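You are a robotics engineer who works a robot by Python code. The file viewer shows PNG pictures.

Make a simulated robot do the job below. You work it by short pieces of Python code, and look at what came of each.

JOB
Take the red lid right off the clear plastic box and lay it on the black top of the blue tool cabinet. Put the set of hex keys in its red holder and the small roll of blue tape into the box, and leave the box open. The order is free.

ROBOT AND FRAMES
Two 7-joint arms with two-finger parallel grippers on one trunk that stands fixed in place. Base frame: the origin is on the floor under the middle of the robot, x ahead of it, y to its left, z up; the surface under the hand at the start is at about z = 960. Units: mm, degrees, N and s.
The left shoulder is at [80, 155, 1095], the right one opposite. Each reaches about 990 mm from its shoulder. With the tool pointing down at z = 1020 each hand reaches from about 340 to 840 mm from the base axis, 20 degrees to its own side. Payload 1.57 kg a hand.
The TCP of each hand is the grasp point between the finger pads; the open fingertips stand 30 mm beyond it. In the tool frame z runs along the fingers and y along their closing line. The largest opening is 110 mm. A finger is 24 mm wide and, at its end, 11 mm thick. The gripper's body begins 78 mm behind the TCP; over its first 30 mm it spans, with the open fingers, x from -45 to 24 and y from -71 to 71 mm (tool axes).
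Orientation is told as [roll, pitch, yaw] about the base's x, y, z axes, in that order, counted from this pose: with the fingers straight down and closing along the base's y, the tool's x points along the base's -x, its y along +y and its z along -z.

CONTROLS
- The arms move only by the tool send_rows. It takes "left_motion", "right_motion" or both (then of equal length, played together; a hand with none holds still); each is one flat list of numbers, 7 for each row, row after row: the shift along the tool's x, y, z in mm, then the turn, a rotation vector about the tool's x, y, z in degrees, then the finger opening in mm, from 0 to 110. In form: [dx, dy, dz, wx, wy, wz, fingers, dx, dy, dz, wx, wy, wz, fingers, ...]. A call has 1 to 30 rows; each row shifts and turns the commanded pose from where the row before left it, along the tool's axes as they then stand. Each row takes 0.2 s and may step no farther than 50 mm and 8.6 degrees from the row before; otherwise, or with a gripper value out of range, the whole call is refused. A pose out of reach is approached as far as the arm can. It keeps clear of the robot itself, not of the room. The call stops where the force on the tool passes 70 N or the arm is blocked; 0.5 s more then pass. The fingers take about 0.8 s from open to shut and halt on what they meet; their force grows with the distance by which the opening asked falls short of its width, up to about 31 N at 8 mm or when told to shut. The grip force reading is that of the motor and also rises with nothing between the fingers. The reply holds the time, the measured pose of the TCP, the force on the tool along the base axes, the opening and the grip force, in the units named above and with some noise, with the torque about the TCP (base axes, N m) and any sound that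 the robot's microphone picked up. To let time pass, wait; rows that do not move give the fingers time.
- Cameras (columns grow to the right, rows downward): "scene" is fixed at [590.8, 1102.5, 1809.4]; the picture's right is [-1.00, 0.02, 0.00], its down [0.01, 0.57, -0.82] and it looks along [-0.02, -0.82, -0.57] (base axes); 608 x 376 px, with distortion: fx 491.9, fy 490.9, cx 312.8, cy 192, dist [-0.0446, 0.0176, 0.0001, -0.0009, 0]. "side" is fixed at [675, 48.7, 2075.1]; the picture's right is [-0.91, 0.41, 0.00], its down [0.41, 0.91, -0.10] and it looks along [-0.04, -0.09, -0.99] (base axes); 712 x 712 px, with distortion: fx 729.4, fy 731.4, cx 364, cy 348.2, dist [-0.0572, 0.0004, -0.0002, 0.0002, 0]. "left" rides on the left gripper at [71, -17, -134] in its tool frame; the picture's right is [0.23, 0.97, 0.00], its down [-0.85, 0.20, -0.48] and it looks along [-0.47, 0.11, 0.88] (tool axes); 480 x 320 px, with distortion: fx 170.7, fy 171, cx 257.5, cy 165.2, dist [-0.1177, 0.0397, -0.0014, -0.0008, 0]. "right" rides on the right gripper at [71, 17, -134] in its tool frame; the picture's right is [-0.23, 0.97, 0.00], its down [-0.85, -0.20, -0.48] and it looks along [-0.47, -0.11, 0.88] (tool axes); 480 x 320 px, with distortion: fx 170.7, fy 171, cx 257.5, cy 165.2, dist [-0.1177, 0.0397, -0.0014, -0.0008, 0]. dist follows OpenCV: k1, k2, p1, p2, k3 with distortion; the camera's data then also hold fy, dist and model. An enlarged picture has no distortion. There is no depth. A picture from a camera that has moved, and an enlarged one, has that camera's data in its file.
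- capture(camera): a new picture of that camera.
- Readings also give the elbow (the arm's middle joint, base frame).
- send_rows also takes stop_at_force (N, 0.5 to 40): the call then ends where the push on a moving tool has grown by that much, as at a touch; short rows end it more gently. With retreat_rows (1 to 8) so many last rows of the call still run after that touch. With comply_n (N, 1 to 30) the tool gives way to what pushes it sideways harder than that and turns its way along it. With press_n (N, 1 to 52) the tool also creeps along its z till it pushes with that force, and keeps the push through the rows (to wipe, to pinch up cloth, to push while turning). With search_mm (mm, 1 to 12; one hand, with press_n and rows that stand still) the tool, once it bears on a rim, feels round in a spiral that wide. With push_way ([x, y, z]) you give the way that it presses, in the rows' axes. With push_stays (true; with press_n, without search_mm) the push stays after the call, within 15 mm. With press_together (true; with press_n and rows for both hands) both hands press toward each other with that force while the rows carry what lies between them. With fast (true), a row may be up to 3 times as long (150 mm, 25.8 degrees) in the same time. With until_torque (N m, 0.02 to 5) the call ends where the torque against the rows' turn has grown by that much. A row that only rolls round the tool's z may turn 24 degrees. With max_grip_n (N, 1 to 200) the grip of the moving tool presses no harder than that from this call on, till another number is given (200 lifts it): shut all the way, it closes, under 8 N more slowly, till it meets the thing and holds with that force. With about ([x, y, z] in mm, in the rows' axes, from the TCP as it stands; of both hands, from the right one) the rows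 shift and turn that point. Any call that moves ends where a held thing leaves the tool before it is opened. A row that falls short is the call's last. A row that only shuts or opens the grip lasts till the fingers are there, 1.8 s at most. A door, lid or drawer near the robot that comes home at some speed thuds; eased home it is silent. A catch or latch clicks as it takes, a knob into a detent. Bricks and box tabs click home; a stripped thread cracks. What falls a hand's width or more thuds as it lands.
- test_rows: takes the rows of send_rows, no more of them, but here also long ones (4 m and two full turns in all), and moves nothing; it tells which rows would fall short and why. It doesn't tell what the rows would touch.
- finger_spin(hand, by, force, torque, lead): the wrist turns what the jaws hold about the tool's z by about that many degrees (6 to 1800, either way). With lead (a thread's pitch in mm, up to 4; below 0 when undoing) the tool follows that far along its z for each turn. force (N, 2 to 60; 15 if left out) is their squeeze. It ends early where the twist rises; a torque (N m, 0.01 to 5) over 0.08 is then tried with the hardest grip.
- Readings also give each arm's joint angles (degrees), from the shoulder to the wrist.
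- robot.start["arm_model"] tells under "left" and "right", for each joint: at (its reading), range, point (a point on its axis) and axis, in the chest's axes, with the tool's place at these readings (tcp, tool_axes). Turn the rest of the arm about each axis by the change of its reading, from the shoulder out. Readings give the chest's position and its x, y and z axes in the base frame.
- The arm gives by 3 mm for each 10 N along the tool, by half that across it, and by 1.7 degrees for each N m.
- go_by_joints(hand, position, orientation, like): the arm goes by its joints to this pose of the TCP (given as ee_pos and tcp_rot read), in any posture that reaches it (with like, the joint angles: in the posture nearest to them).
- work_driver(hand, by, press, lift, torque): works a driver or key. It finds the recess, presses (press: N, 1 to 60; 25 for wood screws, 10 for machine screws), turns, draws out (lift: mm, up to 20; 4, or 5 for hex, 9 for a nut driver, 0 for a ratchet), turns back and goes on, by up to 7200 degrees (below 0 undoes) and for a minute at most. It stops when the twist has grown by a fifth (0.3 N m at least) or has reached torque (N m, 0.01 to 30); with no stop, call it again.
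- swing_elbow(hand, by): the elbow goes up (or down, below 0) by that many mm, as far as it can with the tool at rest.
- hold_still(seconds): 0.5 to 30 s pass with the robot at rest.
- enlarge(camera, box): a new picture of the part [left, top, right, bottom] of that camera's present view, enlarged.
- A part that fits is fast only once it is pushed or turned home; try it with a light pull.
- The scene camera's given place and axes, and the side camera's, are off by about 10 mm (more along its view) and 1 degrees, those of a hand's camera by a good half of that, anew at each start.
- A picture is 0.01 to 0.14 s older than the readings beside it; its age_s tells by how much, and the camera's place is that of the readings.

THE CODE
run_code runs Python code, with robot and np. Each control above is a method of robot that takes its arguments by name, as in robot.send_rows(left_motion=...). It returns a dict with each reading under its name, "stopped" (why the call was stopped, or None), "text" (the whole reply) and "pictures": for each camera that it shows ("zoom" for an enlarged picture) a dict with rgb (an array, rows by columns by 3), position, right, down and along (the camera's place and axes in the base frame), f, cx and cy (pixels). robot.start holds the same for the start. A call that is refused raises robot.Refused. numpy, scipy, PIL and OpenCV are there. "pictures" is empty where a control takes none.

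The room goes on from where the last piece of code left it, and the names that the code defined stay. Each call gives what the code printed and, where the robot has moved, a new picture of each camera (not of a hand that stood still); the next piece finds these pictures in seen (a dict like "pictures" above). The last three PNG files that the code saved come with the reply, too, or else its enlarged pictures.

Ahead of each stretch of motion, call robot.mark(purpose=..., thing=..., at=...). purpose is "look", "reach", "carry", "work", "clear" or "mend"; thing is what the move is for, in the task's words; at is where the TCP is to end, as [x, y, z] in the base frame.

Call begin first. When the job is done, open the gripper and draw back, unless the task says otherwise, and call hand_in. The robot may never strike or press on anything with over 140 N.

Request:
begin()

```text
The code runs in /workdir/runs/start0.
time_s: 0.0
left_ee_pos: [483.3, 168.9, 1330.5]
left_tcp_rot: [0.1, 0.1, 0.1]
left_wrist_force: [-0.1, 0.7, -0.1]
left_torque: [0.01, -0.01, 0.02]
left_width: 110.2
left_grip_force: 0.1
left_joint angles: [-6.0, 4.0, 3.0, 77.9, -9.4, 99.3, 7.6]
left_elbow: [146.7, 207.6, 1479.0]
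right_ee_pos: [522.8, -197.5, 1246.7]
right_tcp_rot: [0.1, 0.1, 0.0]
right_wrist_force: [-0.3, 0.8, -0.6]
right_torque: [-0.03, -0.03, -0.01]
right_width: 110.2
right_grip_force: 0.0
right_joint angles: [-4.9, 7.6, -2.5, 86.5, -8.9, 86.2, 3.0]
right_elbow: [170.4, -208.5, 1474.6]
chest position: [81.7, 0.3, 1094.7]
chest axes: [[1.0, 0.0, -0.0026], [0.0, 1.0, 0.0], [0.0026, 0.0, 1.0]]
at 0 s; pictures: scene, right, left, side
```

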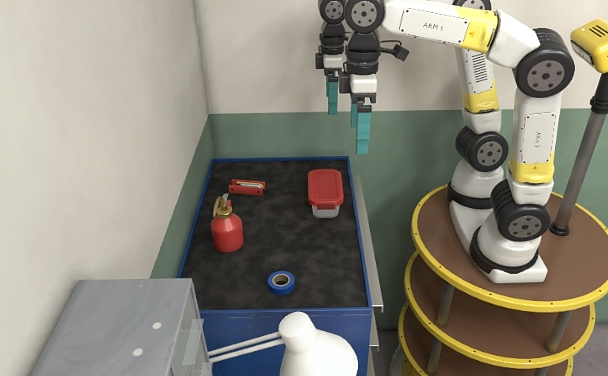

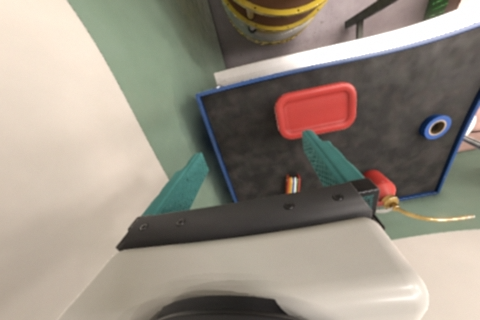

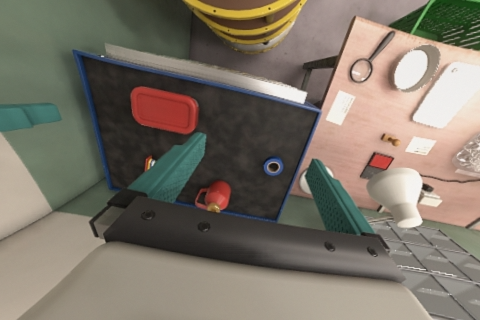

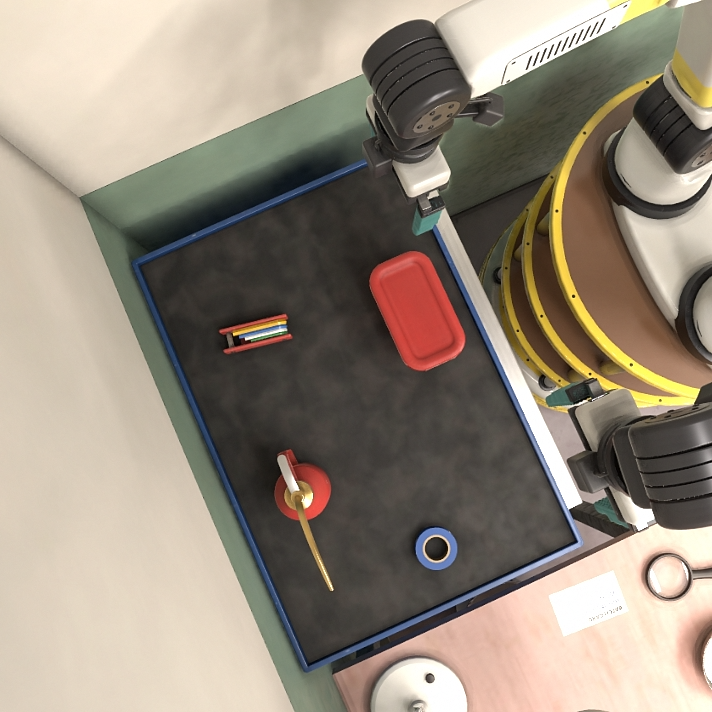

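```python
import numpy as np, cv2
from PIL import Image
print(robot.start.keys())
for k,v in robot.start['pictures'].items():
    print(k,{a:(b if a!='rgb' else b.shape) for a,b in v.items()})
def save(p,name):
    Image.fromarray(p['rgb']).save(name)
Z={}
r=robot.enlarge(camera='scene',box=[290,155,362,227]); Z['sc_box']=r['pictures']['zoom']; print(r['text'])
r=robot.enlarge(camera='side',box=[355,245,485,375]); Z['sd_box']=r['pictures']['zoom']
r=robot.enlarge(camera='scene',box=[215,160,279,210]); Z['sc_hex']=r['pictures']['zoom']
for k in Z: print(k,{a:(b if a!='rgb' else b.shape) for a,b in Z[k].items()})
```

```text
dict_keys(['stopped', 'text', 'time_s', 'left_ee_pos', 'left_tcp_rot', 'left_wrist_force', 'left_torque', 'left_width', 'left_grip_force', 'left_joint angles', 'left_elbow', 'right_ee_pos', 'right_tcp_rot', 'right_wrist_force', 'right_torque', 'right_width', 'right_grip_force', 'right_joint angles', 'right_elbow', 'chest position', 'chest axes', 'pictures', 'arm_model'])
scene {'position': array([ 590.8, 1102.5, 1809.4]), 'right': array([-0.9997,  0.0241,  0.    ]), 'down': array([ 0.0137,  0.5678, -0.8231]), 'along': array([-0.0199, -0.8228, -0.5679]), 'f': 491.9, 'cx': 312.8, 'cy': 192.0, 'fy': 490.9, 'dist': array([-0.0446,  0.0176,  0.0001, -0.0009,  0.    ]), 'model': 'radial', 'age_s': 0.109, 'rgb': (376, 608, 3)}
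right {'position': array([ 452.1, -181. , 1379.3]), 'right': array([ 0.2279,  0.9737, -0.0011]), 'down': array([ 0.8551, -0.1995,  0.4786]), 'along': array([ 0.4658, -0.11  , -0.878 ]), 'f': 170.7, 'cx': 257.5, 'cy': 165.2, 'fy': 171.0, 'dist': array([-0.1177,  0.0397, -0.0014, -0.0008,  0.    ]), 'model': 'radial', 'age_s': 0.122, 'rgb': (320, 480, 3)}
left {'position': array([ 412.7,  153. , 1464.2]), 'right': array([-0.2268,  0.9739,  0.0016]), 'down': array([0.8556, 0.1985, 0.4781]), 'along': array([ 0.4652,  0.1098, -0.8783]), 'f': 170.7, 'cx': 257.5, 'cy': 165.2, 'fy': 171.0, 'dist': array([-0.1177,  0.0397, -0.0014, -0.0008,  0.    ]), 'model': 'radial', 'age_s': 0.093, 'rgb': (320, 480, 3)}
side {'position': array([ 675. ,   48.7, 2075.1]), 'right': array([-0.9125,  0.409 ,  0.    ]), 'down': array([ 0.4069,  0.908 , -0.1   ]), 'along': array([-0.0409, -0.0913, -0.995 ]), 'f': 729.4, 'cx': 364.0, 'cy': 348.2, 'fy': 731.4, 'dist': array([-0.0572,  0.0004, -0.0002,  0.0002,  0.    ]), 'model': 'radial', 'age_s': 0.12, 'rgb': (712, 712, 3)}
5.23 times; it has an f, cx and cy of its own
sc_box {'position': array([ 590.8, 1102.5, 1809.4]), 'right': array([-0.9997,  0.0241,  0.    ]), 'down': array([ 0.0137,  0.5678, -0.8231]), 'along': array([-0.0199, -0.8228, -0.5679]), 'f': 2570.8, 'cx': 234.8, 'cy': 194.0, 'age_s': 0.109, 'rgb': (378, 608, 3)}
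sd_box {'position': array([ 675. ,   48.7, 2075.1]), 'right': array([-0.9125,  0.409 ,  0.    ]), 'down': array([ 0.4069,  0.908 , -0.1   ]), 'along': array([-0.0409, -0.0913, -0.995 ]), 'f': 3984.9, 'cx': 49.3, 'cy': 564.5, 'age_s': 0.12, 'rgb': (712, 712, 3)}
sc_hex {'position': array([ 590.8, 1102.5, 1809.4]), 'right': array([-0.9997,  0.0241,  0.    ]), 'down': array([ 0.0137,  0.5678, -0.8231]), 'along': array([-0.0199, -0.8228, -0.5679]), 'f': 3707.1, 'cx': 800.1, 'cy': 241.7, 'age_s': 0.109, 'rgb': (378, 608, 3)}
at 0 s; pictures: 002_zoom.png, 003_zoom.png, 004_zoom.png
```

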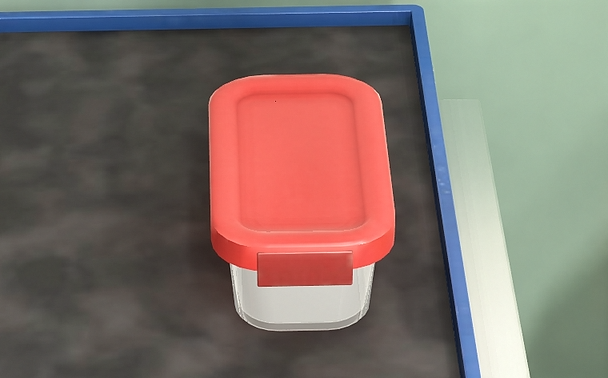

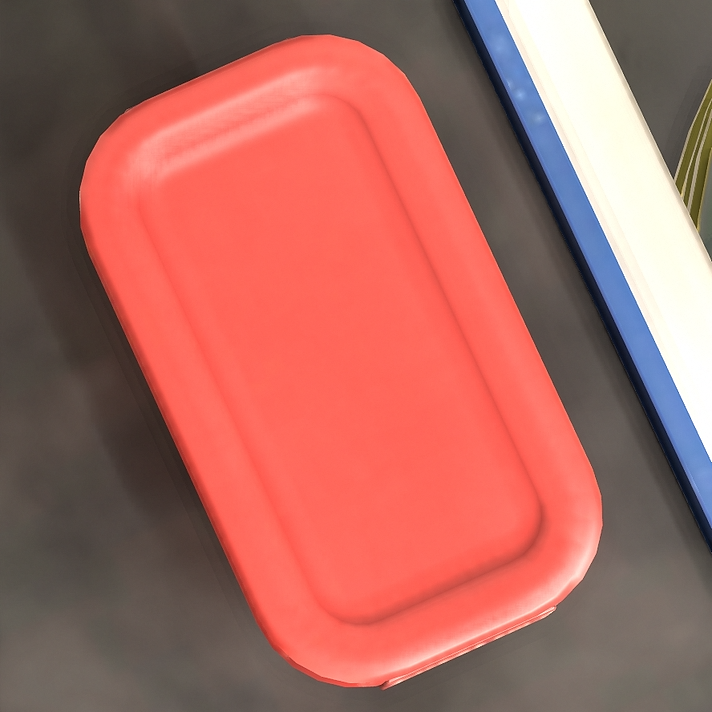

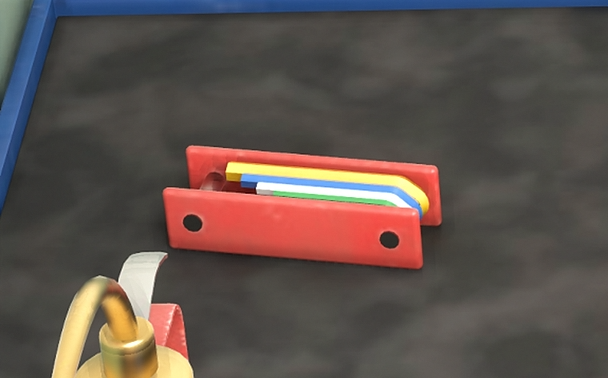

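```python
def zoom(cam,box,name):
    r=robot.enlarge(camera=cam,box=box); Z[name]=r['pictures']['zoom']; save(Z[name],name+'.png'); return Z[name]
zoom('right',[262,70,372,150],'r_box')
zoom('left',[115,72,215,146],'l_box')
zoom('scene',[300,192,350,223],'sc_tab')
```

```text
at 0 s; pictures: r_box.png, l_box.png, sc_tab.png
```

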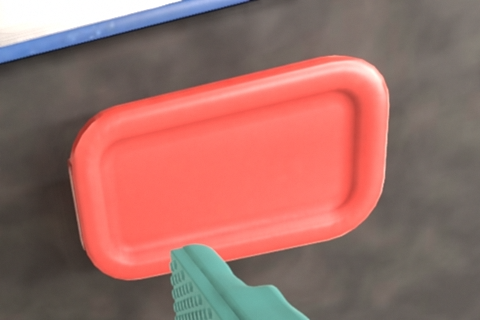

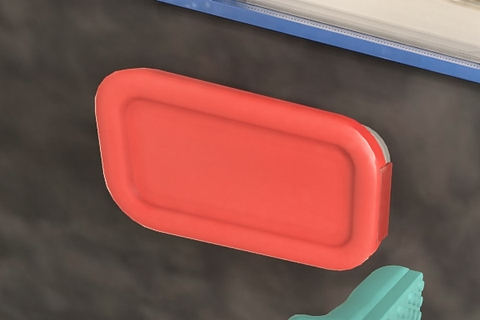

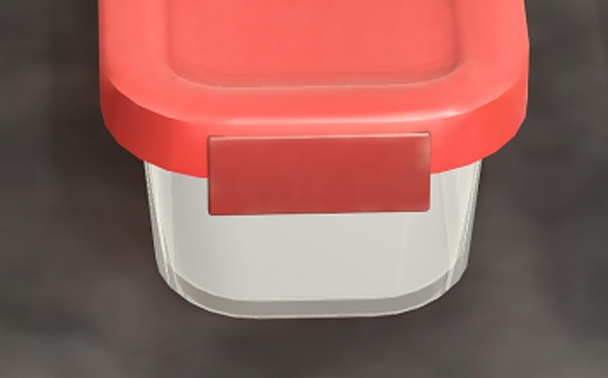

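```python
zoom('side',[196,275,316,395],'sd_hex')
zoom('side',[376,490,496,610],'sd_tape')
zoom('scene',[232,252,332,314],'sc_tape')
```

```text
at 0 s; pictures: sd_hex.png, sd_tape.png, sc_tape.png
```

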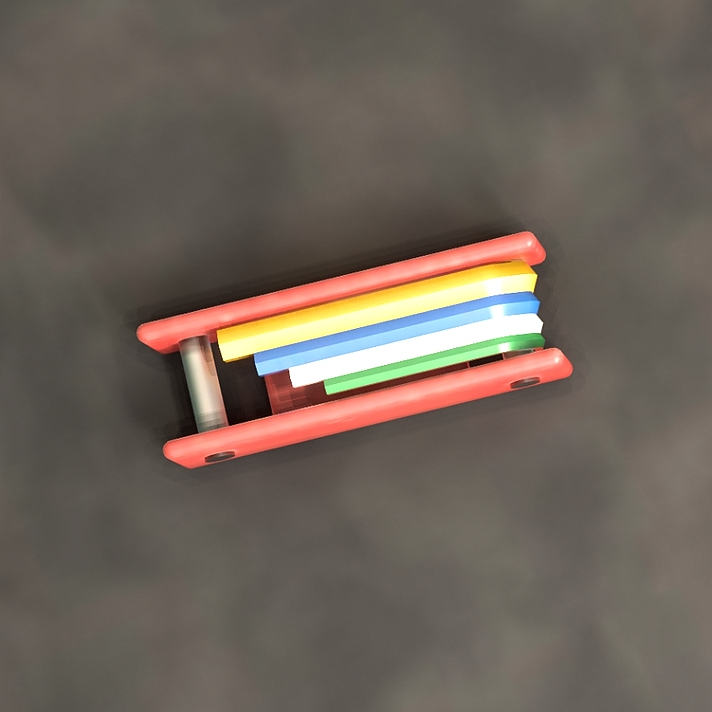

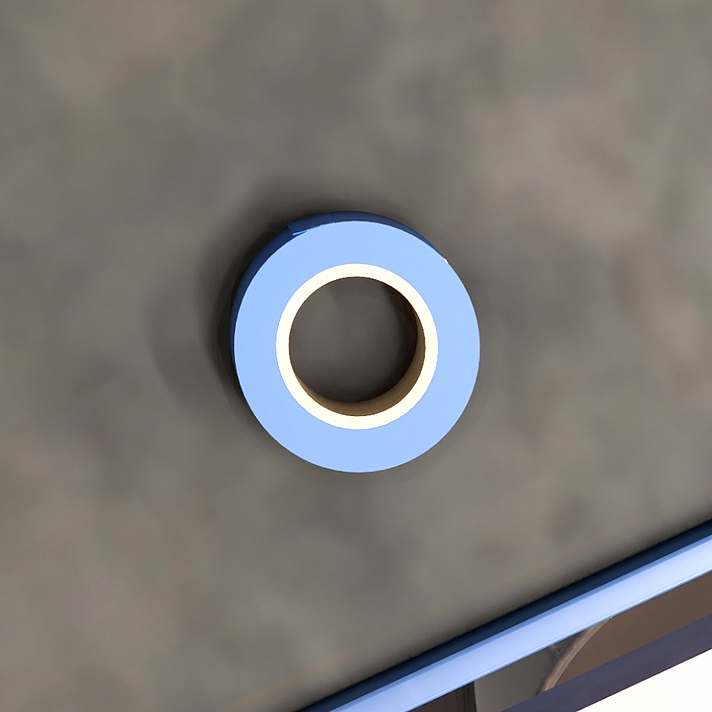

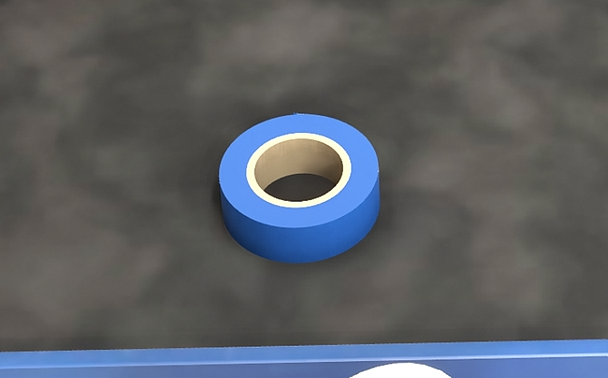

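```python
from scipy.spatial.transform import Rotation as Rot
from scipy.optimize import least_squares
P0=robot.start['pictures']
def ray(p,u,v):
    fy=p.get('fy',p['f'])
    if 'dist' in p and p['dist'] is not None:
        K=np.array([[p['f'],0,p['cx']],[0,fy,p['cy']],[0,0,1.]])
        x,y=cv2.undistortPointsIter(np.array([[[u,v]]],float),K,np.array(p['dist'],float),None,None,(3,100,1e-9))[0,0]
    else:
        x=(u-p['cx'])/p['f']; y=(v-p['cy'])/fy
    d=p['along']+x*p['right']+y*p['down']
    return np.array(p['position'],float),d/np.linalg.norm(d)
def onz(p,u,v,z):
    o,d=ray(p,u,v); return o+d*(z-o[2])/d[2]
def proj(p,X):
    X=np.atleast_2d(X)-p['position']
    z=X@p['along']; x=X@p['right']/z; y=X@p['down']/z
    if 'dist' in p and p['dist'] is not None:
        k1,k2,p1,p2,k3=p['dist']; r2=x*x+y*y; g=1+k1*r2+k2*r2*r2+k3*r2**3
        x,y=x*g+2*p1*x*y+p2*(r2+2*x*x), y*g+p1*(r2+2*y*y)+2*p2*x*y
    return np.stack([p['f']*x+p['cx'],p.get('fy',p['f'])*y+p['cy']],1)
def tri(*obs):
    A=np.zeros((3,3));b=np.zeros(3);rs=[]
    for p,u,v in obs:
        o,d=ray(p,u,v);M=np.eye(3)-np.outer(d,d);A+=M;b+=M@o;rs.append((o,M))
    X=np.linalg.solve(A,b)
    return X.round(1),[round(float(np.linalg.norm(M@(X-o))),1) for o,M in rs]
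print('tape',tri((Z['sd_tape'],357,346),(Z['sc_tape'],299,170),(P0['left'],273,167),(P0['right'],437,127)))
print('tape hands',tri((P0['left'],273,167),(P0['right'],437,127)))
print('tape fixed',tri((Z['sd_tape'],357,346),(Z['sc_tape'],299,170)))
print('lid ctr',tri((Z['sd_box'],341,360),(Z['sc_box'],302,155),(Z['l_box'],241,168),(Z['r_box'],232,165)))
print('lid hands',tri((Z['l_box'],241,168),(Z['r_box'],232,165)))
print('lid fixed',tri((Z['sd_box'],341,360),(Z['sc_box'],302,155)))
zoom('scene',[305,70,405,162],'sc_fing')
zoom('side',[370,130,490,250],'sd_fr')
zoom('side',[530,370,700,540],'sd_fl')
```

```text
tape (array([656.9, 260.1, 976.7]), [4.5, 11.5, 8.9, 11.5])
tape hands (array([674.1, 269. , 958.2]), [1.3, 1.3])
tape fixed (array([649.5, 262.8, 977.2]), [4.2, 4.2])
lid ctr (array([ 536.7,  -69.1, 1024.8]), [3.7, 11.2, 5.6, 7.5])
lid hands (array([ 544.4,  -71.8, 1013.6]), [0.4, 0.4])
lid fixed (array([ 532.3,  -65.9, 1027.3]), [6.6, 6.6])
at 0 s; pictures: sc_fing.png, sd_fr.png, sd_fl.png
```

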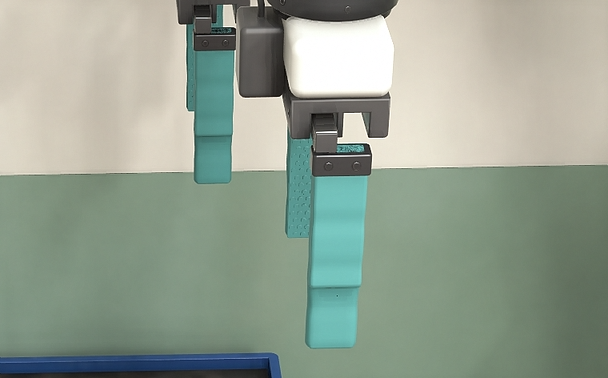

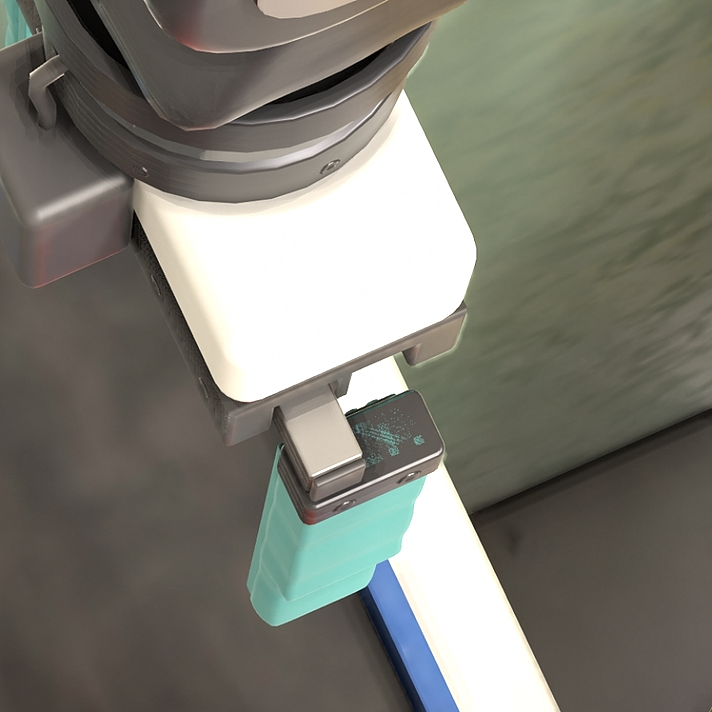

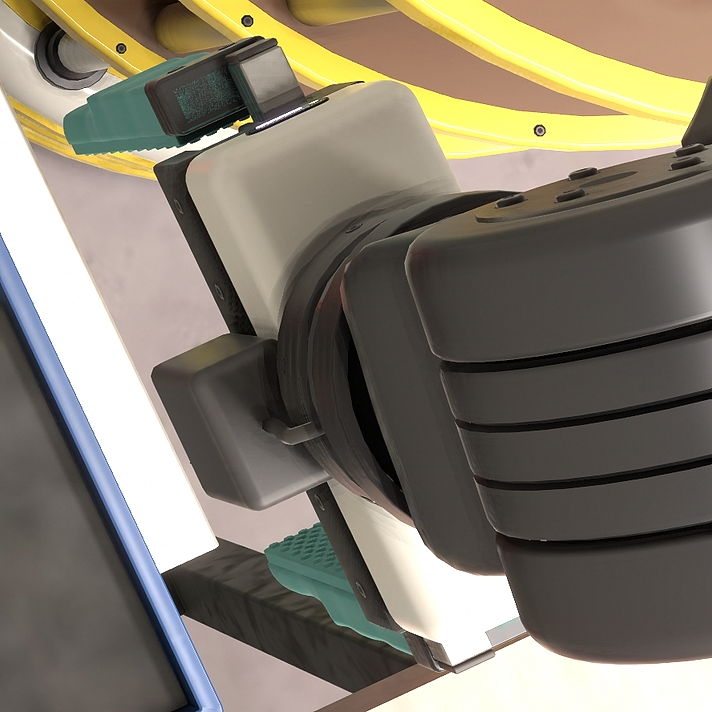

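```python
def zq(cam,box):
    return robot.enlarge(camera=cam,box=box)['pictures']['zoom']
def crop_at(p0,cam,u,v,h=30,n=300):
    # returns pseudo-picture: crop of enlarged picture about (u,v)
    H,W=p0['rgb'].shape[:2]
    hw=W/12; hh=H/12
    l=min(max(0,u-hw),W-2*hw); t=min(max(0,v-hh),H-2*hh)
    z=zq(cam,[int(l),int(t),int(l+2*hw),int(t+2*hh)])
    o,d=ray(p0,u,v); c=proj(z,o+d*1000)[0]
    x0=int(c[0]-n/2); y0=int(c[1]-n/2)
    im=np.array(Image.fromarray(z['rgb']).crop((x0,y0,x0+n,y0+n)))
    q=dict(z); q['rgb']=im; q['cx']=z['cx']-x0; q['cy']=z['cy']-y0
    return q
def sheet(items,name,cols=4):
    ims=[]
    for lab,q in items:
        im=q['rgb'].copy()
        n=im.shape[0]
        for k in range(0,n,50):
            cv2.line(im,(k,0),(k,6),(255,255,0),1); cv2.line(im,(0,k),(6,k),(255,255,0),1)
        cv2.putText(im,lab,(10,22),cv2.FONT_HERSHEY_SIMPLEX,0.55,(255,0,255),2)
        ims.append(im)
    while len(ims)%cols: ims.append(np.zeros_like(ims[0]))
    Image.fromarray(np.vstack([np.hstack(ims[i:i+cols]) for i in range(0,len(ims),cols)])).save(name)
spec=[('A','scene',349,156),('A','right',197,95),('A','left',73,50),('B','scene',211,159),('B','side',132,262),('B','left',109,187),('C','side',307,671),('C','left',279,222),('C','right',440,193),('D','scene',371,308),('D','side',582,543),('D','left',321,109)]
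C={}
for n,cam,u,v in spec:
    C[n,cam]=crop_at(P0[cam],cam,u,v,n=200)
sheet([(n+' '+cam,C[n,cam]) for n,cam,u,v in spec],'corners.png')
```

```text
at 0 s; pictures: corners.png
```

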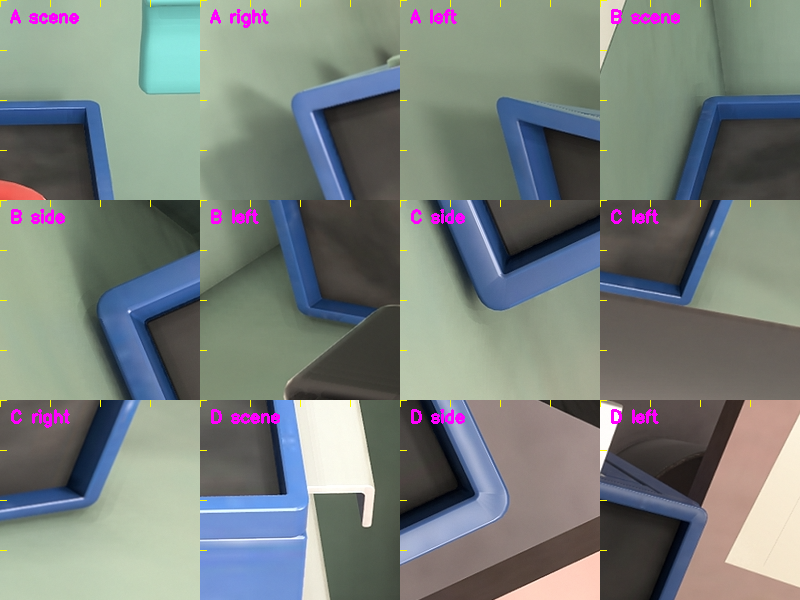

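```python
spec2=[('f-','left',200,135),('f+','left',315,160),('f-','right',202,155),('f+','right',308,132),('rf','left',50,112),('tape','left',273,167),('tape','right',437,127),('fl-','side',546,400)]
for n,cam,u,v in spec2:
    C[n,cam]=crop_at(P0[cam],cam,u,v,n=300)
sheet([(n+' '+cam,C[n,cam]) for n,cam,u,v in spec2],'f.png')
R0=np.array([[-1,0,0],[0,1,0],[0,0,-1.]])
def Rof(rpy): return Rot.from_euler('xyz',rpy,degrees=True).as_matrix()@R0
S=robot.start
for h in ('left','right'):
    T=np.array(S[h+'_ee_pos']);R=Rof(S[h+'_tcp_rot'])
    for s,n in((-1,'f-'),(1,'f+')):
        print(h,n,proj(C[n,h],[T+R@np.array(q) for q in ([12,s*55,30],[-12,s*55,30],[12,s*66,30])]).round(0).tolist())
```

```text
left f- [[182.0, 116.0], [172.0, 241.0], [118.0, 102.0]]
left f+ [[121.0, 103.0], [75.0, 213.0], [177.0, 115.0]]
right f- [[165.0, 135.0], [212.0, 246.0], [109.0, 148.0]]
right f+ [[158.0, 135.0], [169.0, 261.0], [223.0, 121.0]]
at 0 s; pictures: f.png
```

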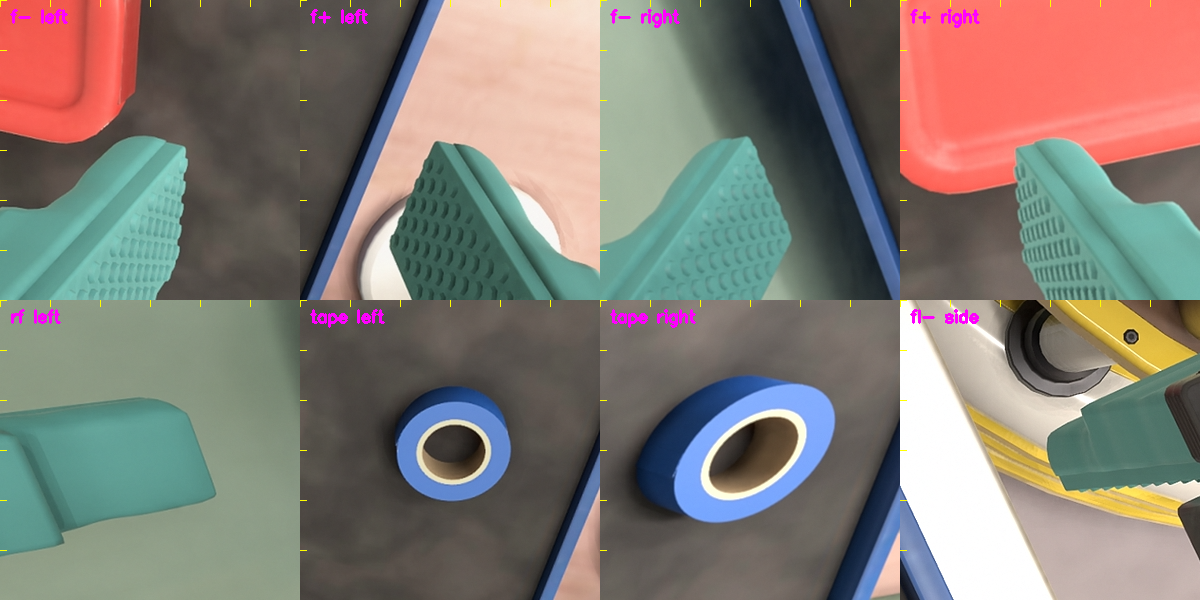

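```python
CAMS=['scene','side','left','right']
def corr(p,cam,D):
    d=D[cam]; B=np.stack([p['right'],p['down'],p['along']],1)
    B2=B@Rot.from_rotvec(np.radians(d[3:])).as_matrix()
    q=dict(p); q['position']=p['position']+B@d[:3]; q['right'],q['down'],q['along']=B2.T
    return q
OBS=[] # (cam,pic,u,v,key or fixed point,sigma in mm at the point)
def add(cam,p,u,v,pt,s=1.0): OBS.append((cam,p,u,v,pt,s))
for n,cam,u,v in [('A','scene',86,108),('A','right',112,109),('A','left',119,119),('B','scene',116,104),('B','side',130,112),('B','left',110,109),('C','side',104,73),('C','left',82,97),('C','right',86,96),('D','scene',87,95),('D','side',77,94),('D','left',93,114)]:
    add(cam,C[n,cam],u,v,n,1.2)
add('side',Z['sd_tape'],357,346,'tape',.6);add('scene',Z['sc_tape'],299,170,'tape',.6);add('left',C['tape','left'],154,152,'tape',.8);add('right',C['tape','right'],154,152,'tape',.8)
def tp(h,q,st=S): return np.array(st[h+'_ee_pos'])+Rof(st[h+'_tcp_rot'])@np.array(q,float)
hw=10.5
for h,n,s,a,b in [('left','f-',-1,(184,146),(178,254)),('left','f+',1,(136,142),(90,240)),('right','f-',-1,(149,137),(191,238)),('right','f+',1,(116,148),(121,256))]:
    add(h,C[n,h],*a,tp(h,[hw,s*55.1,30]),.8); add(h,C[n,h],*b,tp(h,[-hw,s*55.1,30]),1.2)
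add('scene',Z['sc_fing'],330,348,tp('left',[0,63,29]),1.5)
add('scene',Z['sc_fing'],287,237,tp('left',[-hw,-55,30]),1.5)
add('scene',Z['sc_fing'],212,183,tp('right',[0,63,29]),1.5)
add('scene',Z['sc_fing'],188,110,tp('right',[-hw,-55,30]),1.5)
add('side',Z['sd_fr'],322,604,tp('right',[0,64,28]),2)
add('side',Z['sd_fl'],265,552,tp('left',[-hw,55,30]),1.5)
add('side',Z['sd_fl'],76,154,tp('left',[-hw,-55,30]),1.5)
def BA(verbose=True,extra=None):
    keys=sorted({o[4] for o in OBS if isinstance(o[4],str)})
    X0=[tri(*[(o[1],o[2],o[3]) for o in OBS if isinstance(o[4],str) and o[4]==k])[0] for k in keys]
    def unpack(x):
        return {c:x[6*i:6*i+6] for i,c in enumerate(CAMS)},{k:x[24+3*i:27+3*i] for i,k in enumerate(keys)}
    loc=[]
    for cam,p,u,v,pt,s in OBS:
        o,d=ray(p,u,v); loc.append(np.array([d@p['right'],d@p['down']])/(d@p['along']))
    def res(x,det=False):
        D,X=unpack(x); r=[];dd=[]
        for (cam,p,u,v,pt,s),l in zip(OBS,loc):
            q=corr(p,cam,D); W=(X[pt] if isinstance(pt,str) else pt)-q['position']
            z=W@q['along']; e=(np.array([W@q['right'],W@q['down']])-l*z)/np.sqrt(1+l@l)
            r+=list(e/s); dd.append((cam,pt if isinstance(pt,str) else 'fix',e.round(1)))
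        for c in CAMS:
            sg=np.array([6,6,10,.6,.6,.6]) if c in('scene','side') else np.array([3,3,4,.35,.35,.35])
            r+=list(D[c]/sg)
        zs=np.array([X[k][2] for k in 'ABCD']); r+=list((zs-zs.mean())/0.5)
        if extra: r+=list(extra(X))
        return dd if det else np.array(r)
    s=least_squares(res,np.concatenate([np.zeros(24)]+X0),loss='soft_l1',f_scale=2)
    D,X=unpack(s.x)
    if verbose:
        for d in res(s.x,True): print(d)
    print({k:v.round(2).tolist() for k,v in D.items()}); print({k:v.round(1).tolist() for k,v in X.items()})
    return D,X
D,X=BA()
```

```text
('scene', 'A', array([-0.2,  0.3]))
('right', 'A', array([-0.2, -0.1]))
('left', 'A', array([ 0.1, -0.1]))
('scene', 'B', array([ 0.1, -0.1]))
('side', 'B', array([0.2, 0.5]))
('left', 'B', array([-0.6,  0.4]))
('side', 'C', array([-0.5, -0.2]))
('left', 'C', array([ 0.3, -0.1]))
('right', 'C', array([ 0.1, -0.3]))
('scene', 'D', array([0.5, 0.3]))
('side', 'D', array([ 0.6, -0.1]))
('left', 'D', array([-0.7,  0.9]))
('side', 'tape', array([-0.2, -0. ]))
('scene', 'tape', array([-0.1, -0.1]))
('left', 'tape', array([ 0.4, -0.3]))
('right', 'tape', array([-0. , -0.1]))
('left', 'fix', array([0.3, 0.2]))
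('left', 'fix', array([-0.4,  0.5]))
('left', 'fix', array([-0.3, -0.5]))
('left', 'fix', array([ 0.4, -0.8]))
('right', 'fix', array([-0. ,  0.5]))
('right', 'fix', array([-0.5, -0.8]))
('right', 'fix', array([0.1, 0.2]))
('right', 'fix', array([ 1.2, -0.2]))
('scene', 'fix', array([-0.5, -0.8]))
('scene', 'fix', array([0.7, 1.7]))
('scene', 'fix', array([-0.7, -1.6]))
('scene', 'fix', array([0.2, 0.8]))
('side', 'fix', array([-1.3, -1.3]))
('side', 'fix', array([-0. , -0.7]))
('side', 'fix', array([1.2, 1.2]))
{'scene': [-1.44, -1.98, 3.68, -0.03, -0.65, 0.27], 'side': [-1.91, -0.56, -4.85, -0.04, -0.33, -0.13], 'left': [-0.32, -5.27, 3.46, -0.1, -0.41, -0.49], 'right': [5.24, 1.12, -6.65, 0.16, 0.13, -0.36]}
{'A': [463.0, -319.6, 968.4], 'B': [907.7, -320.5, 968.3], 'C': [906.6, 342.1, 968.4], 'D': [461.4, 341.6, 968.4], 'tape': [660.7, 260.8, 979.1]}
at 0 s; pictures: none, as the robot has not moved
```

```python
camof={'sc':'scene','sd':'side','l':'left','r':'right'}
def ZC(n): return corr(Z[n],camof[n.split('_')[0]],D)
print('tab top +x',tri((ZC('sc_tab'),208,137),(ZC('sd_box'),383,686),(ZC('l_box'),379,240)))
print('tab top -x',tri((ZC('sc_tab'),431,133),(ZC('sd_box'),554,607),(ZC('l_box'),384,164)))
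print('tab bot +x',tri((ZC('sc_tab'),209,214),(ZC('l_box'),388,234)))
print('tab bot -x',tri((ZC('sc_tab'),430,210),(ZC('l_box'),393,163)))
print('hex',[tri((ZC('sd_hex'),*a),(ZC('sc_hex'),*b)) for a,b in [((137,328),(188,147)),((533,233),(438,166)),((164,447),(164,189)),((562,350),(419,210)),((219,457),(192,223)),((525,382),(389,240))]])
for uv in [(170,247),(423,268),(441,224)]: print('hex bottom',onz(ZC('sc_hex'),*uv,960).round(1))
for uv in [(234,346),(480,346),(357,221),(357,472),(289,346),(425,346)]: print('tape',onz(ZC('sd_tape'),*uv,979).round(1))
# rectified top views of the lid
def rect(p,z,x0,x1,y0,y1,s=4):
    xs=np.arange(x1,x0,-1/s); ys=np.arange(y1,y0,-1/s)
    XX,YY=np.meshgrid(xs,ys,indexing='ij')
    uv=proj(p,np.stack([XX.ravel(),YY.ravel(),np.full(XX.size,z)],1)).astype(np.float32)
    im=cv2.remap(p['rgb'],uv[:,0].reshape(XX.shape),uv[:,1].reshape(XX.shape),cv2.INTER_CUBIC)
    for x in range(int(np.ceil(x0/20))*20,int(x1),20):
        r=int((x1-x)*s); cv2.line(im,(0,r),(12,r),(255,255,0),1); cv2.putText(im,str(x),(14,r+4),0,0.35,(255,255,0),1)
    for y in range(int(np.ceil(y0/20))*20,int(y1),20):
        c=int((y1-y)*s); cv2.line(im,(c,0),(c,12),(255,255,0),1); cv2.putText(im,str(y),(c-10,24),0,0.35,(255,255,0),1)
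    return im
ims=[rect(ZC(n),1020,480,600,-160,20,3) for n in ('sd_box','sc_box','l_box','r_box')]
Image.fromarray(np.vstack([np.hstack(ims[:2]),np.hstack(ims[2:])])).save('rect.png')
```

```text
tab top +x (array([ 569.6,   15. , 1021.5]), [1.3, 1.7, 2.0])
tab top -x (array([ 519.5,   14.8, 1021.5]), [1.2, 1.6, 2.1])
tab bot +x (array([ 569.2,   16. , 1002.2]), [0.2, 0.2])
tab bot -x (array([ 520. ,   16.9, 1003.2]), [0.6, 0.6])
hex [(array([ 827.5, -168.8,  986.1]), [0.1, 0.1]), (array([ 724.8, -149.8,  987.1]), [0.3, 0.3]), (array([ 833.2, -137.6,  986.5]), [0.1, 0.1]), (array([ 730.3, -119.1,  986.6]), [0.1, 0.1]), (array([ 822.9, -131.6,  973.9]), [0.1, 0.1]), (array([ 742.9, -117.4,  973.7]), [0.1, 0.1])]
hex bottom [ 833.4 -135.1  960. ]
hex bottom [ 730.2 -117.   960. ]
hex bottom [ 725. -148.  960.]
tape [688.9 248.3 979. ]
tape [632.2 273.5 979. ]
tape [647.7 232.8 979. ]
tape [673.4 289.1 979. ]
tape [676.2 254.  979. ]
tape [644.9 267.9 979. ]
at 0 s; pictures: rect.png
```

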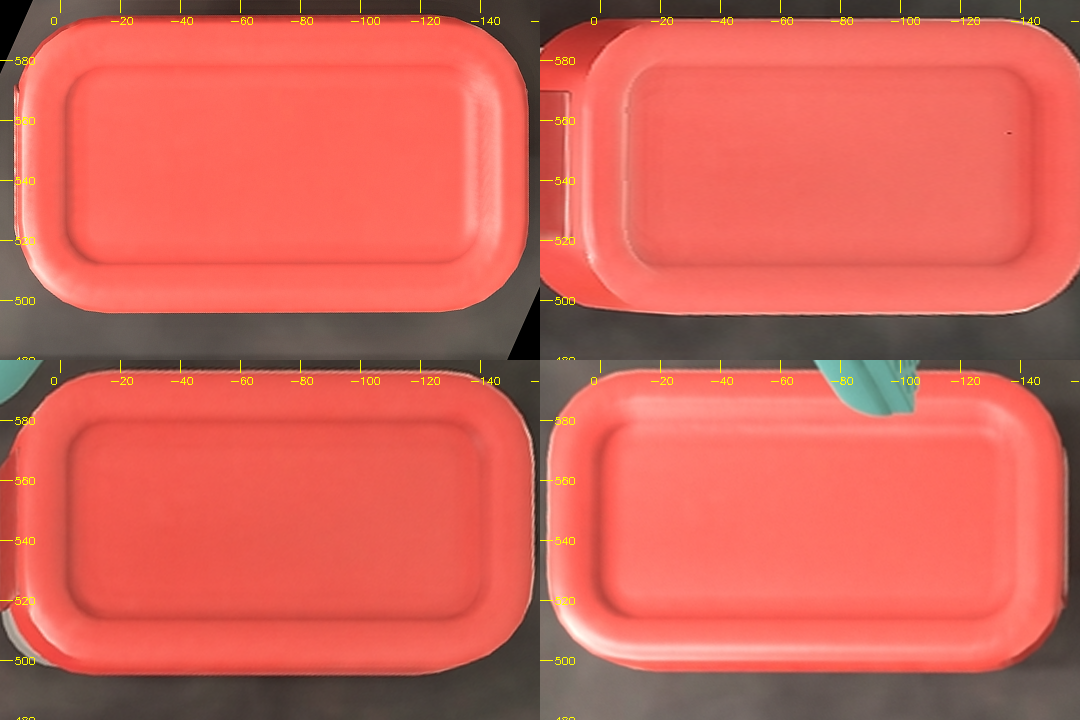

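```python
PC={c:corr(P0[c],c,D) for c in CAMS}
print('wall corner',tri((PC['scene'],209,114),(PC['side'],80,197)))
Xw=tri((PC['scene'],209,114),(PC['side'],80,197))[0]
for uv in [(200,146),(360,76),(600,-0+40)]: print(onz(PC['side'],*uv,Xw[2]).round(0))
for uv in [(300,113),(440,110)]: print(onz(PC['scene'],*uv,Xw[2]).round(0))
import pprint; pprint.pprint(S['arm_model'],width=200)
def up(n,box,k): return cv2.resize(Z[n]['rgb'][box[1]:box[3],box[0]:box[2]],None,fx=k,fy=k,interpolation=cv2.INTER_CUBIC)
zoom('left',[165,88,235,135],'l_tab'); zoom('right',[250,88,320,135],'r_tab')
a=up('sd_box',[360,560,600,712],4); b=up('l_tab',[150,60,270,300],3); c=up('r_tab',[130,60,250,300],3)
Image.fromarray(a).save('a.png'); Image.fromarray(np.hstack([b,c])).save('b.png'); Image.fromarray(up('sc_tab',[80,60,560,340],2)).save('c.png')
```

```text
wall corner (array([ 918.9, -399.7, 1098.2]), [0.1, 0.1])
[ 737. -397. 1098.]
[ 490. -399. 1098.]
[ 153. -311. 1098.]
[ 616. -395. 1098.]
[ 146. -401. 1098.]
{'left': {'at': [-6.0, 4.03, 3.03, 77.93, -9.4, 99.28, 7.6],
          'axis': [[-0.0026, 0.1594, 0.9872],
                   [0.1049, 0.9818, -0.1582],
                   [-0.0673, -0.1517, -0.9861],
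                   [0.1572, 0.9744, -0.1606],
                   [-0.9776, 0.1305, -0.1653],
                   [0.1322, 0.9912, 0.0005],
                   [-0.0043, 0.0001, 1.0]],
          'point': [[-2.5, 131.1, -147.8], [-2.9, 155.0, 0.3], [5.1, 172.9, 116.3], [61.5, 208.2, 385.5], [164.9, 200.7, 441.4], [396.1, 169.8, 480.5], [396.4, 169.8, 410.5]],
          'range': [[-129.0, 129.0], [-84.0, 118.0], [-147.0, 147.0], [2.0, 147.0], [-164.0, 164.0], [-115.0, 115.0], [-172.0, 172.0]],
          'slides': [False, False, False, False, False, False, False],
          'tcp': [397.1, 169.8, 237.5],
          'tool_axes': [[-1.0, 0.0, -0.0043], [0.0, 1.0, -0.0001], [0.0043, -0.0001, -1.0]]},
 'right': {'at': [-4.94, 7.61, -2.52, 86.51, -8.85, 86.23, 3.04],
           'axis': [[0.0026, 0.1593, -0.9872],
                    [-0.0865, 0.9836, 0.1584],
                    [0.1293, -0.1466, 0.9807],
                    [-0.043, 0.9872, 0.1533],
                    [0.9967, 0.053, -0.0615],
                    [-0.0531, 0.9986, -0.0003],
                    [0.0043, -0.0001, -1.0]],
           'point': [[-2.5, -131.1, -147.7], [-2.9, -154.9, 0.3], [12.4, -172.2, 115.7], [86.0, -210.1, 380.3], [199.6, -210.0, 411.4], [435.3, -197.4, 396.9], [435.6, -197.4, 326.9]],
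           'range': [[-129.0, 129.0], [-84.0, 118.0], [-147.0, 147.0], [2.0, 147.0], [-164.0, 164.0], [-115.0, 115.0], [-172.0, 172.0]],
           'slides': [False, False, False, False, False, False, False],
           'tcp': [436.4, -197.4, 153.9],
           'tool_axes': [[-1.0, -0.0001, -0.0043], [-0.0001, 1.0, -0.0001], [0.0043, -0.0001, -1.0]]}}
at 0 s; pictures: a.png, b.png, c.png
```

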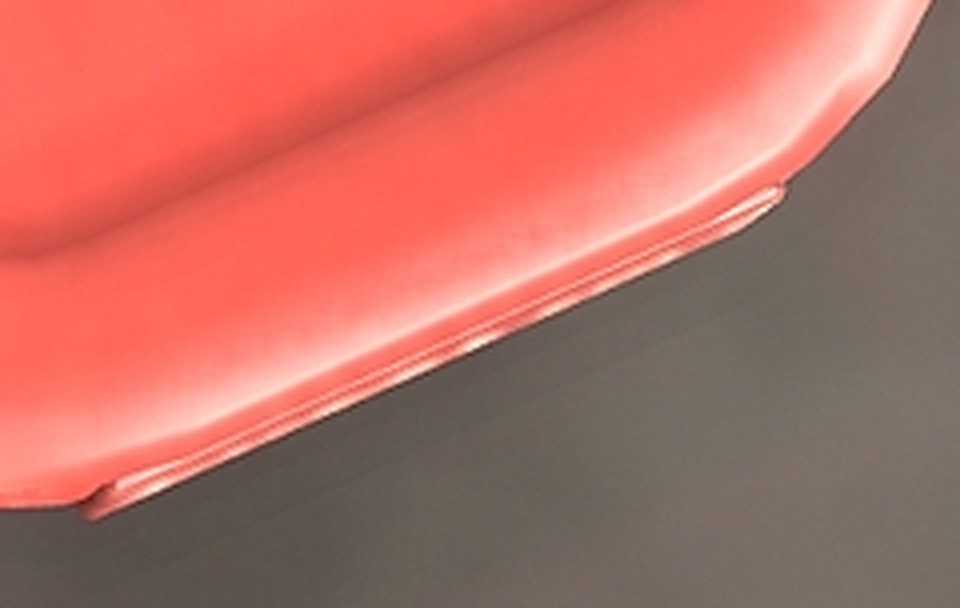

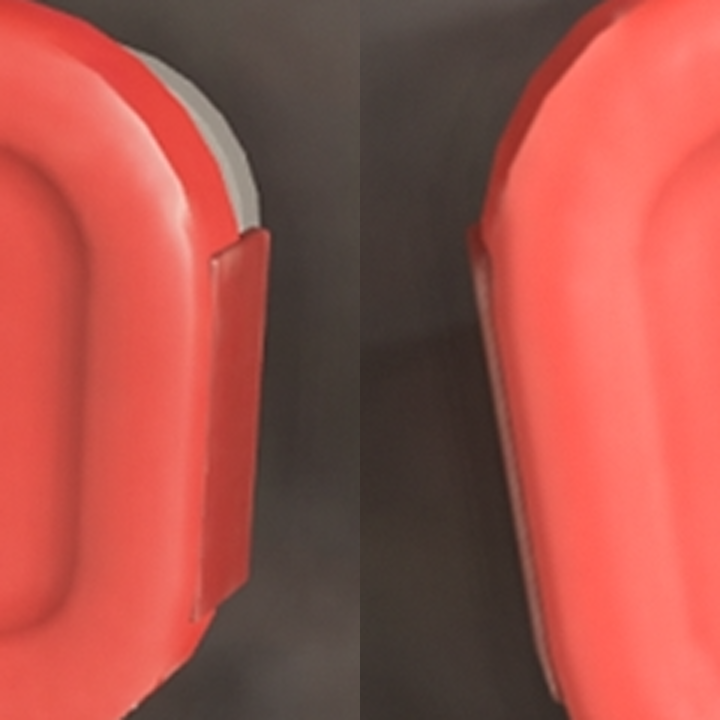

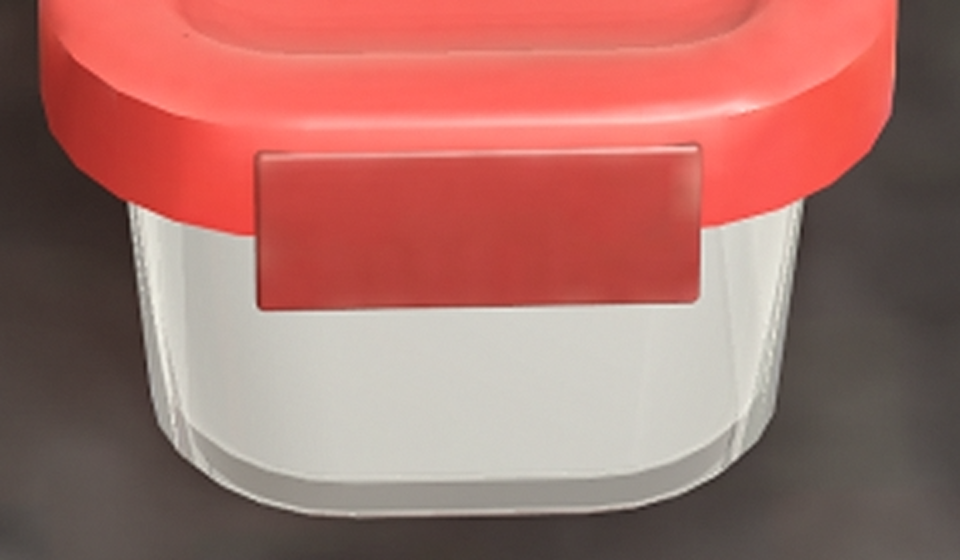

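```python
def ony(p,u,v,y):
    o,d=ray(p,u,v); return o+d*(y-o[1])/d[1]
q=ZC('sc_tab')
print('tab top',ony(q,320,134,15.5).round(1),'tab bot',ony(q,320,212.5,15.5).round(1),'skirt bot',ony(q,206,177,12.5).round(1),'box bottom',onz(q,320,318,960).round(1))
print('can top',tri((PC['scene'],225,197),(PC['side'],298,497)))
print('spout tip',tri((PC['side'],331,589),(PC['right'],474,216)))
print('can lever',tri((PC['scene'],226,195),(PC['side'],282,458)))
from scipy.interpolate import CubicSpline
from scipy.spatial.transform import RotationSpline
CMD={h:[np.array(S[h+'_ee_pos'],float),Rof(S[h+'_tcp_rot']),110.] for h in('left','right')}
def Rx(a): return Rot.from_euler('x',a,degrees=True).as_matrix()
def Rz(a): return Rot.from_euler('z',a,degrees=True).as_matrix()
def Rtab(h,th): # closing along x, camera on the outer side, leaning outward by th
    return Rx(th)@Rz(-90)@R0 if h=='left' else Rx(-th)@Rz(90)@R0
def path(h,wps,n=None,vmax=40,wmax=7.5,ease=True):
    pts=[CMD[h]]+[[np.array(w[0],float),w[1],w[2]] for w in wps]
    seg=[max(np.linalg.norm(b[0]-a[0])/vmax,np.degrees(Rot.from_matrix(a[1].T@b[1]).magnitude())/wmax,1e-3) for a,b in zip(pts,pts[1:])]
    t=np.concatenate([[0],np.cumsum(seg)])
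    from scipy.interpolate import PchipInterpolator as Pc
    ps=Pc(t,np.array([p[0] for p in pts])); 
    rv=Pc(t,np.array([Rot.from_matrix(pts[0][1].T@p[1]).as_rotvec() for p in pts]))
    def gen(n):
        if ease and n>=4:
            k=min(2.5,n/3); w=np.minimum(1,np.minimum(np.arange(n)+.7,n-np.arange(n)-.3)/k)
        else: w=np.ones(n)
        s=np.cumsum(w)/w.sum()*t[-1]
        return [[ps(a),pts[0][1]@Rot.from_rotvec(rv(a)).as_matrix(),float(np.interp(a,t,[p[2] for p in pts]))] for a in s]
    if n: return gen(n)
    n=max(1,int(np.ceil(t[-1])))
    while True:
        g=gen(n); r=np.array(rows(h,g)).reshape(-1,7)
        if np.linalg.norm(r[:,:3],axis=1).max()<=min(49,vmax*1.15) and np.linalg.norm(r[:,3:6],axis=1).max()<=min(8.5,wmax*1.12): return g
        n+=1
def rows(h,g):
    p,R,_=CMD[h]; out=[]
    for p2,R2,w in g:
        out+=list(R.T@(p2-p))+list(np.degrees(Rot.from_matrix(R.T@R2).as_rotvec()))+[min(110,max(0,w))]; p,R=p2,R2
    return [float(round(a,3)) for a in out]
def show(r,hs=('left','right')):
    print('t',r['time_s'],'stopped',r['stopped'])
    for h in hs:
        print(h,'pos',r[h+'_ee_pos'],'rot',r[h+'_tcp_rot'],'F',r[h+'_wrist_force'],'T',r[h+'_torque'],'w',r[h+'_width'],'g',r[h+'_grip_force'],'elbow',r[h+'_elbow'],'err',(np.array(r[h+'_ee_pos'])-CMD[h][0]).round(1),np.degrees(Rot.from_matrix(Rof(r[h+'_tcp_rot'])@CMD[h][1].T).as_rotvec()).round(1))
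    for l in r['text'].split('\n'):
        if not l.startswith(('left_','right_','chest','time_s')): print('  |',l)
def play(G,**kw):
    global LAST
    n=max(len(g) for g in G.values())
    G={h:g+[g[-1]]*(n-len(g)) for h,g in G.items()}
    r=robot.send_rows(**{h+'_motion':rows(h,g) for h,g in G.items()},**kw)
    for h,g in G.items():
        CMD[h]=list(g[-1]) if not r['stopped'] else [np.array(r[h+'_ee_pos'],float),Rof(r[h+'_tcp_rot']),g[-1][2]]
    LAST=r; show(r); return r
def both(W,**kw):
    n=max(len(path(h,w,**kw)) for h,w in W.items())
    return {h:path(h,w,n=n,**kw) for h,w in W.items()}
def test(G):
    print(robot.test_rows(**{h+'_motion':rows(h,g) for h,g in G.items()})['text'])
def tabpose(h,th,xc,ys,zs,L=13,hw=11.5,back=0):
    R=Rtab(h,th); e=np.array([xc,ys,zs])
    return e+R[:,0]*hw+R[:,2]*(L-30-back),R
pl,Rl=tabpose('left',25,545,13,1011,back=55); pr,Rr=tabpose('right',20,545,-154,1011,back=55)
print(pl,pr)
G=both({'left':[(pl,Rl,66)],'right':[(pr,Rr,66)]}); print(len(G['left'])); test(G)
```

```text
tab top [ 544.4   15.5 1023.7] tab bot [ 544.3   15.5 1001.8] skirt bot [ 569.9   12.5 1010.1] box bottom [5.434e+02 4.000e-01 9.600e+02]
can top (array([ 800.2,  100.9, 1109.8]), [1.0, 1.0])
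spout tip (array([ 805.2,  221.3, 1140.2]), [0.1, 0.1])
can lever (array([ 805.8,   46. , 1077.5]), [1.4, 1.4])
[ 545.           -7.00597529 1081.11427068] [ 545.         -140.18101482 1082.59110034]
14
left hand would fall short: row 10, 11 (row 10: the arm would meet the other arm; short by 26.0 mm and 8.0 degrees; no clear posture reaches the last pose from here; it does with the tool turned by [0.0, 14.0, 6.0] degrees about the base axes)
right hand would fall short: row 10, 11 (row 10: the arm would meet the other arm; short by 6.0 mm and 3.0 degrees; another posture of the arm reaches the last pose)
at 0 s; pictures: scene, side
```

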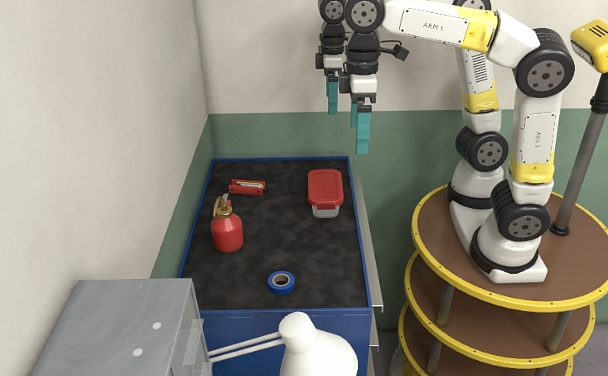

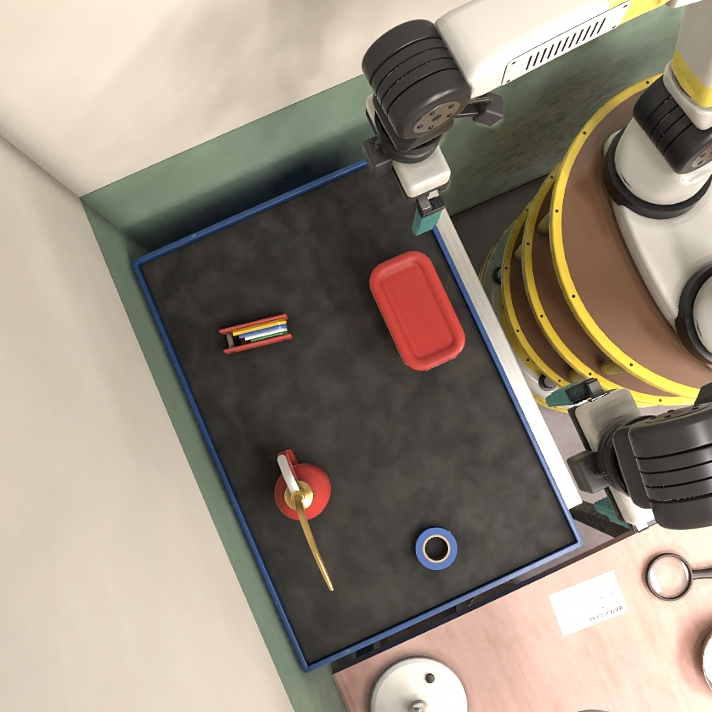

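```python
def Rtab(h,th): # closing along x, camera on the outer side, leaning outward by th
    return Rx(-th)@Rz(-90)@R0 if h=='left' else Rx(th)@Rz(90)@R0
def tippose(h,th,tip):
    R=Rtab(h,th); return np.array(tip,float)-30*R[:,2],R
for h,ys in(('left',13),('right',-154)):
    p,R=tabpose(h,30,545,ys,1010,L=14); print(h,p,'tip',p+30*R[:,2],'wrist',p-243*R[:,2])
pl,Rl=tippose('left',30,[545,36,1027]); pr,Rr=tippose('right',24,[545,-175,1027])
print(pl,pr,pr-243*Rr[:,2])
G=both({'left':[(pl,Rl,66)],'right':[(pr,Rr,66)]}); print(len(G['left'])); test(G)
for g in G['right'][::2]: print((g[0]+30*g[1][:,2]).round(0),(g[0]-243*g[1][:,2]).round(0))
```

```text
left [ 545.           30.95929214 1018.10640646] tip [545.          15.95929214 992.12564435] wrist [ 545.          152.45929214 1228.55057958]
right [ 545.         -171.95929214 1018.10640646] tip [ 545.         -156.95929214  992.12564435] wrist [ 545.         -293.45929214 1228.55057958]
[ 545.           51.         1052.98076211] [ 545.         -187.20209929 1054.40636373] [ 545.         -286.03910356 1276.39790994]
14
every row is in reach
[ 523. -197. 1212.] [ 522. -200. 1485.]
[ 528. -194. 1185.] [ 516. -211. 1457.]
[ 532. -190. 1153.] [ 512. -226. 1423.]
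[ 536. -186. 1121.] [ 513. -243. 1387.]
[ 540. -182. 1090.] [ 519. -259. 1351.]
[ 543. -178. 1058.] [ 530. -274. 1313.]
[ 545. -175. 1031.] [ 543. -285. 1282.]
at 0 s; pictures: scene, side
```

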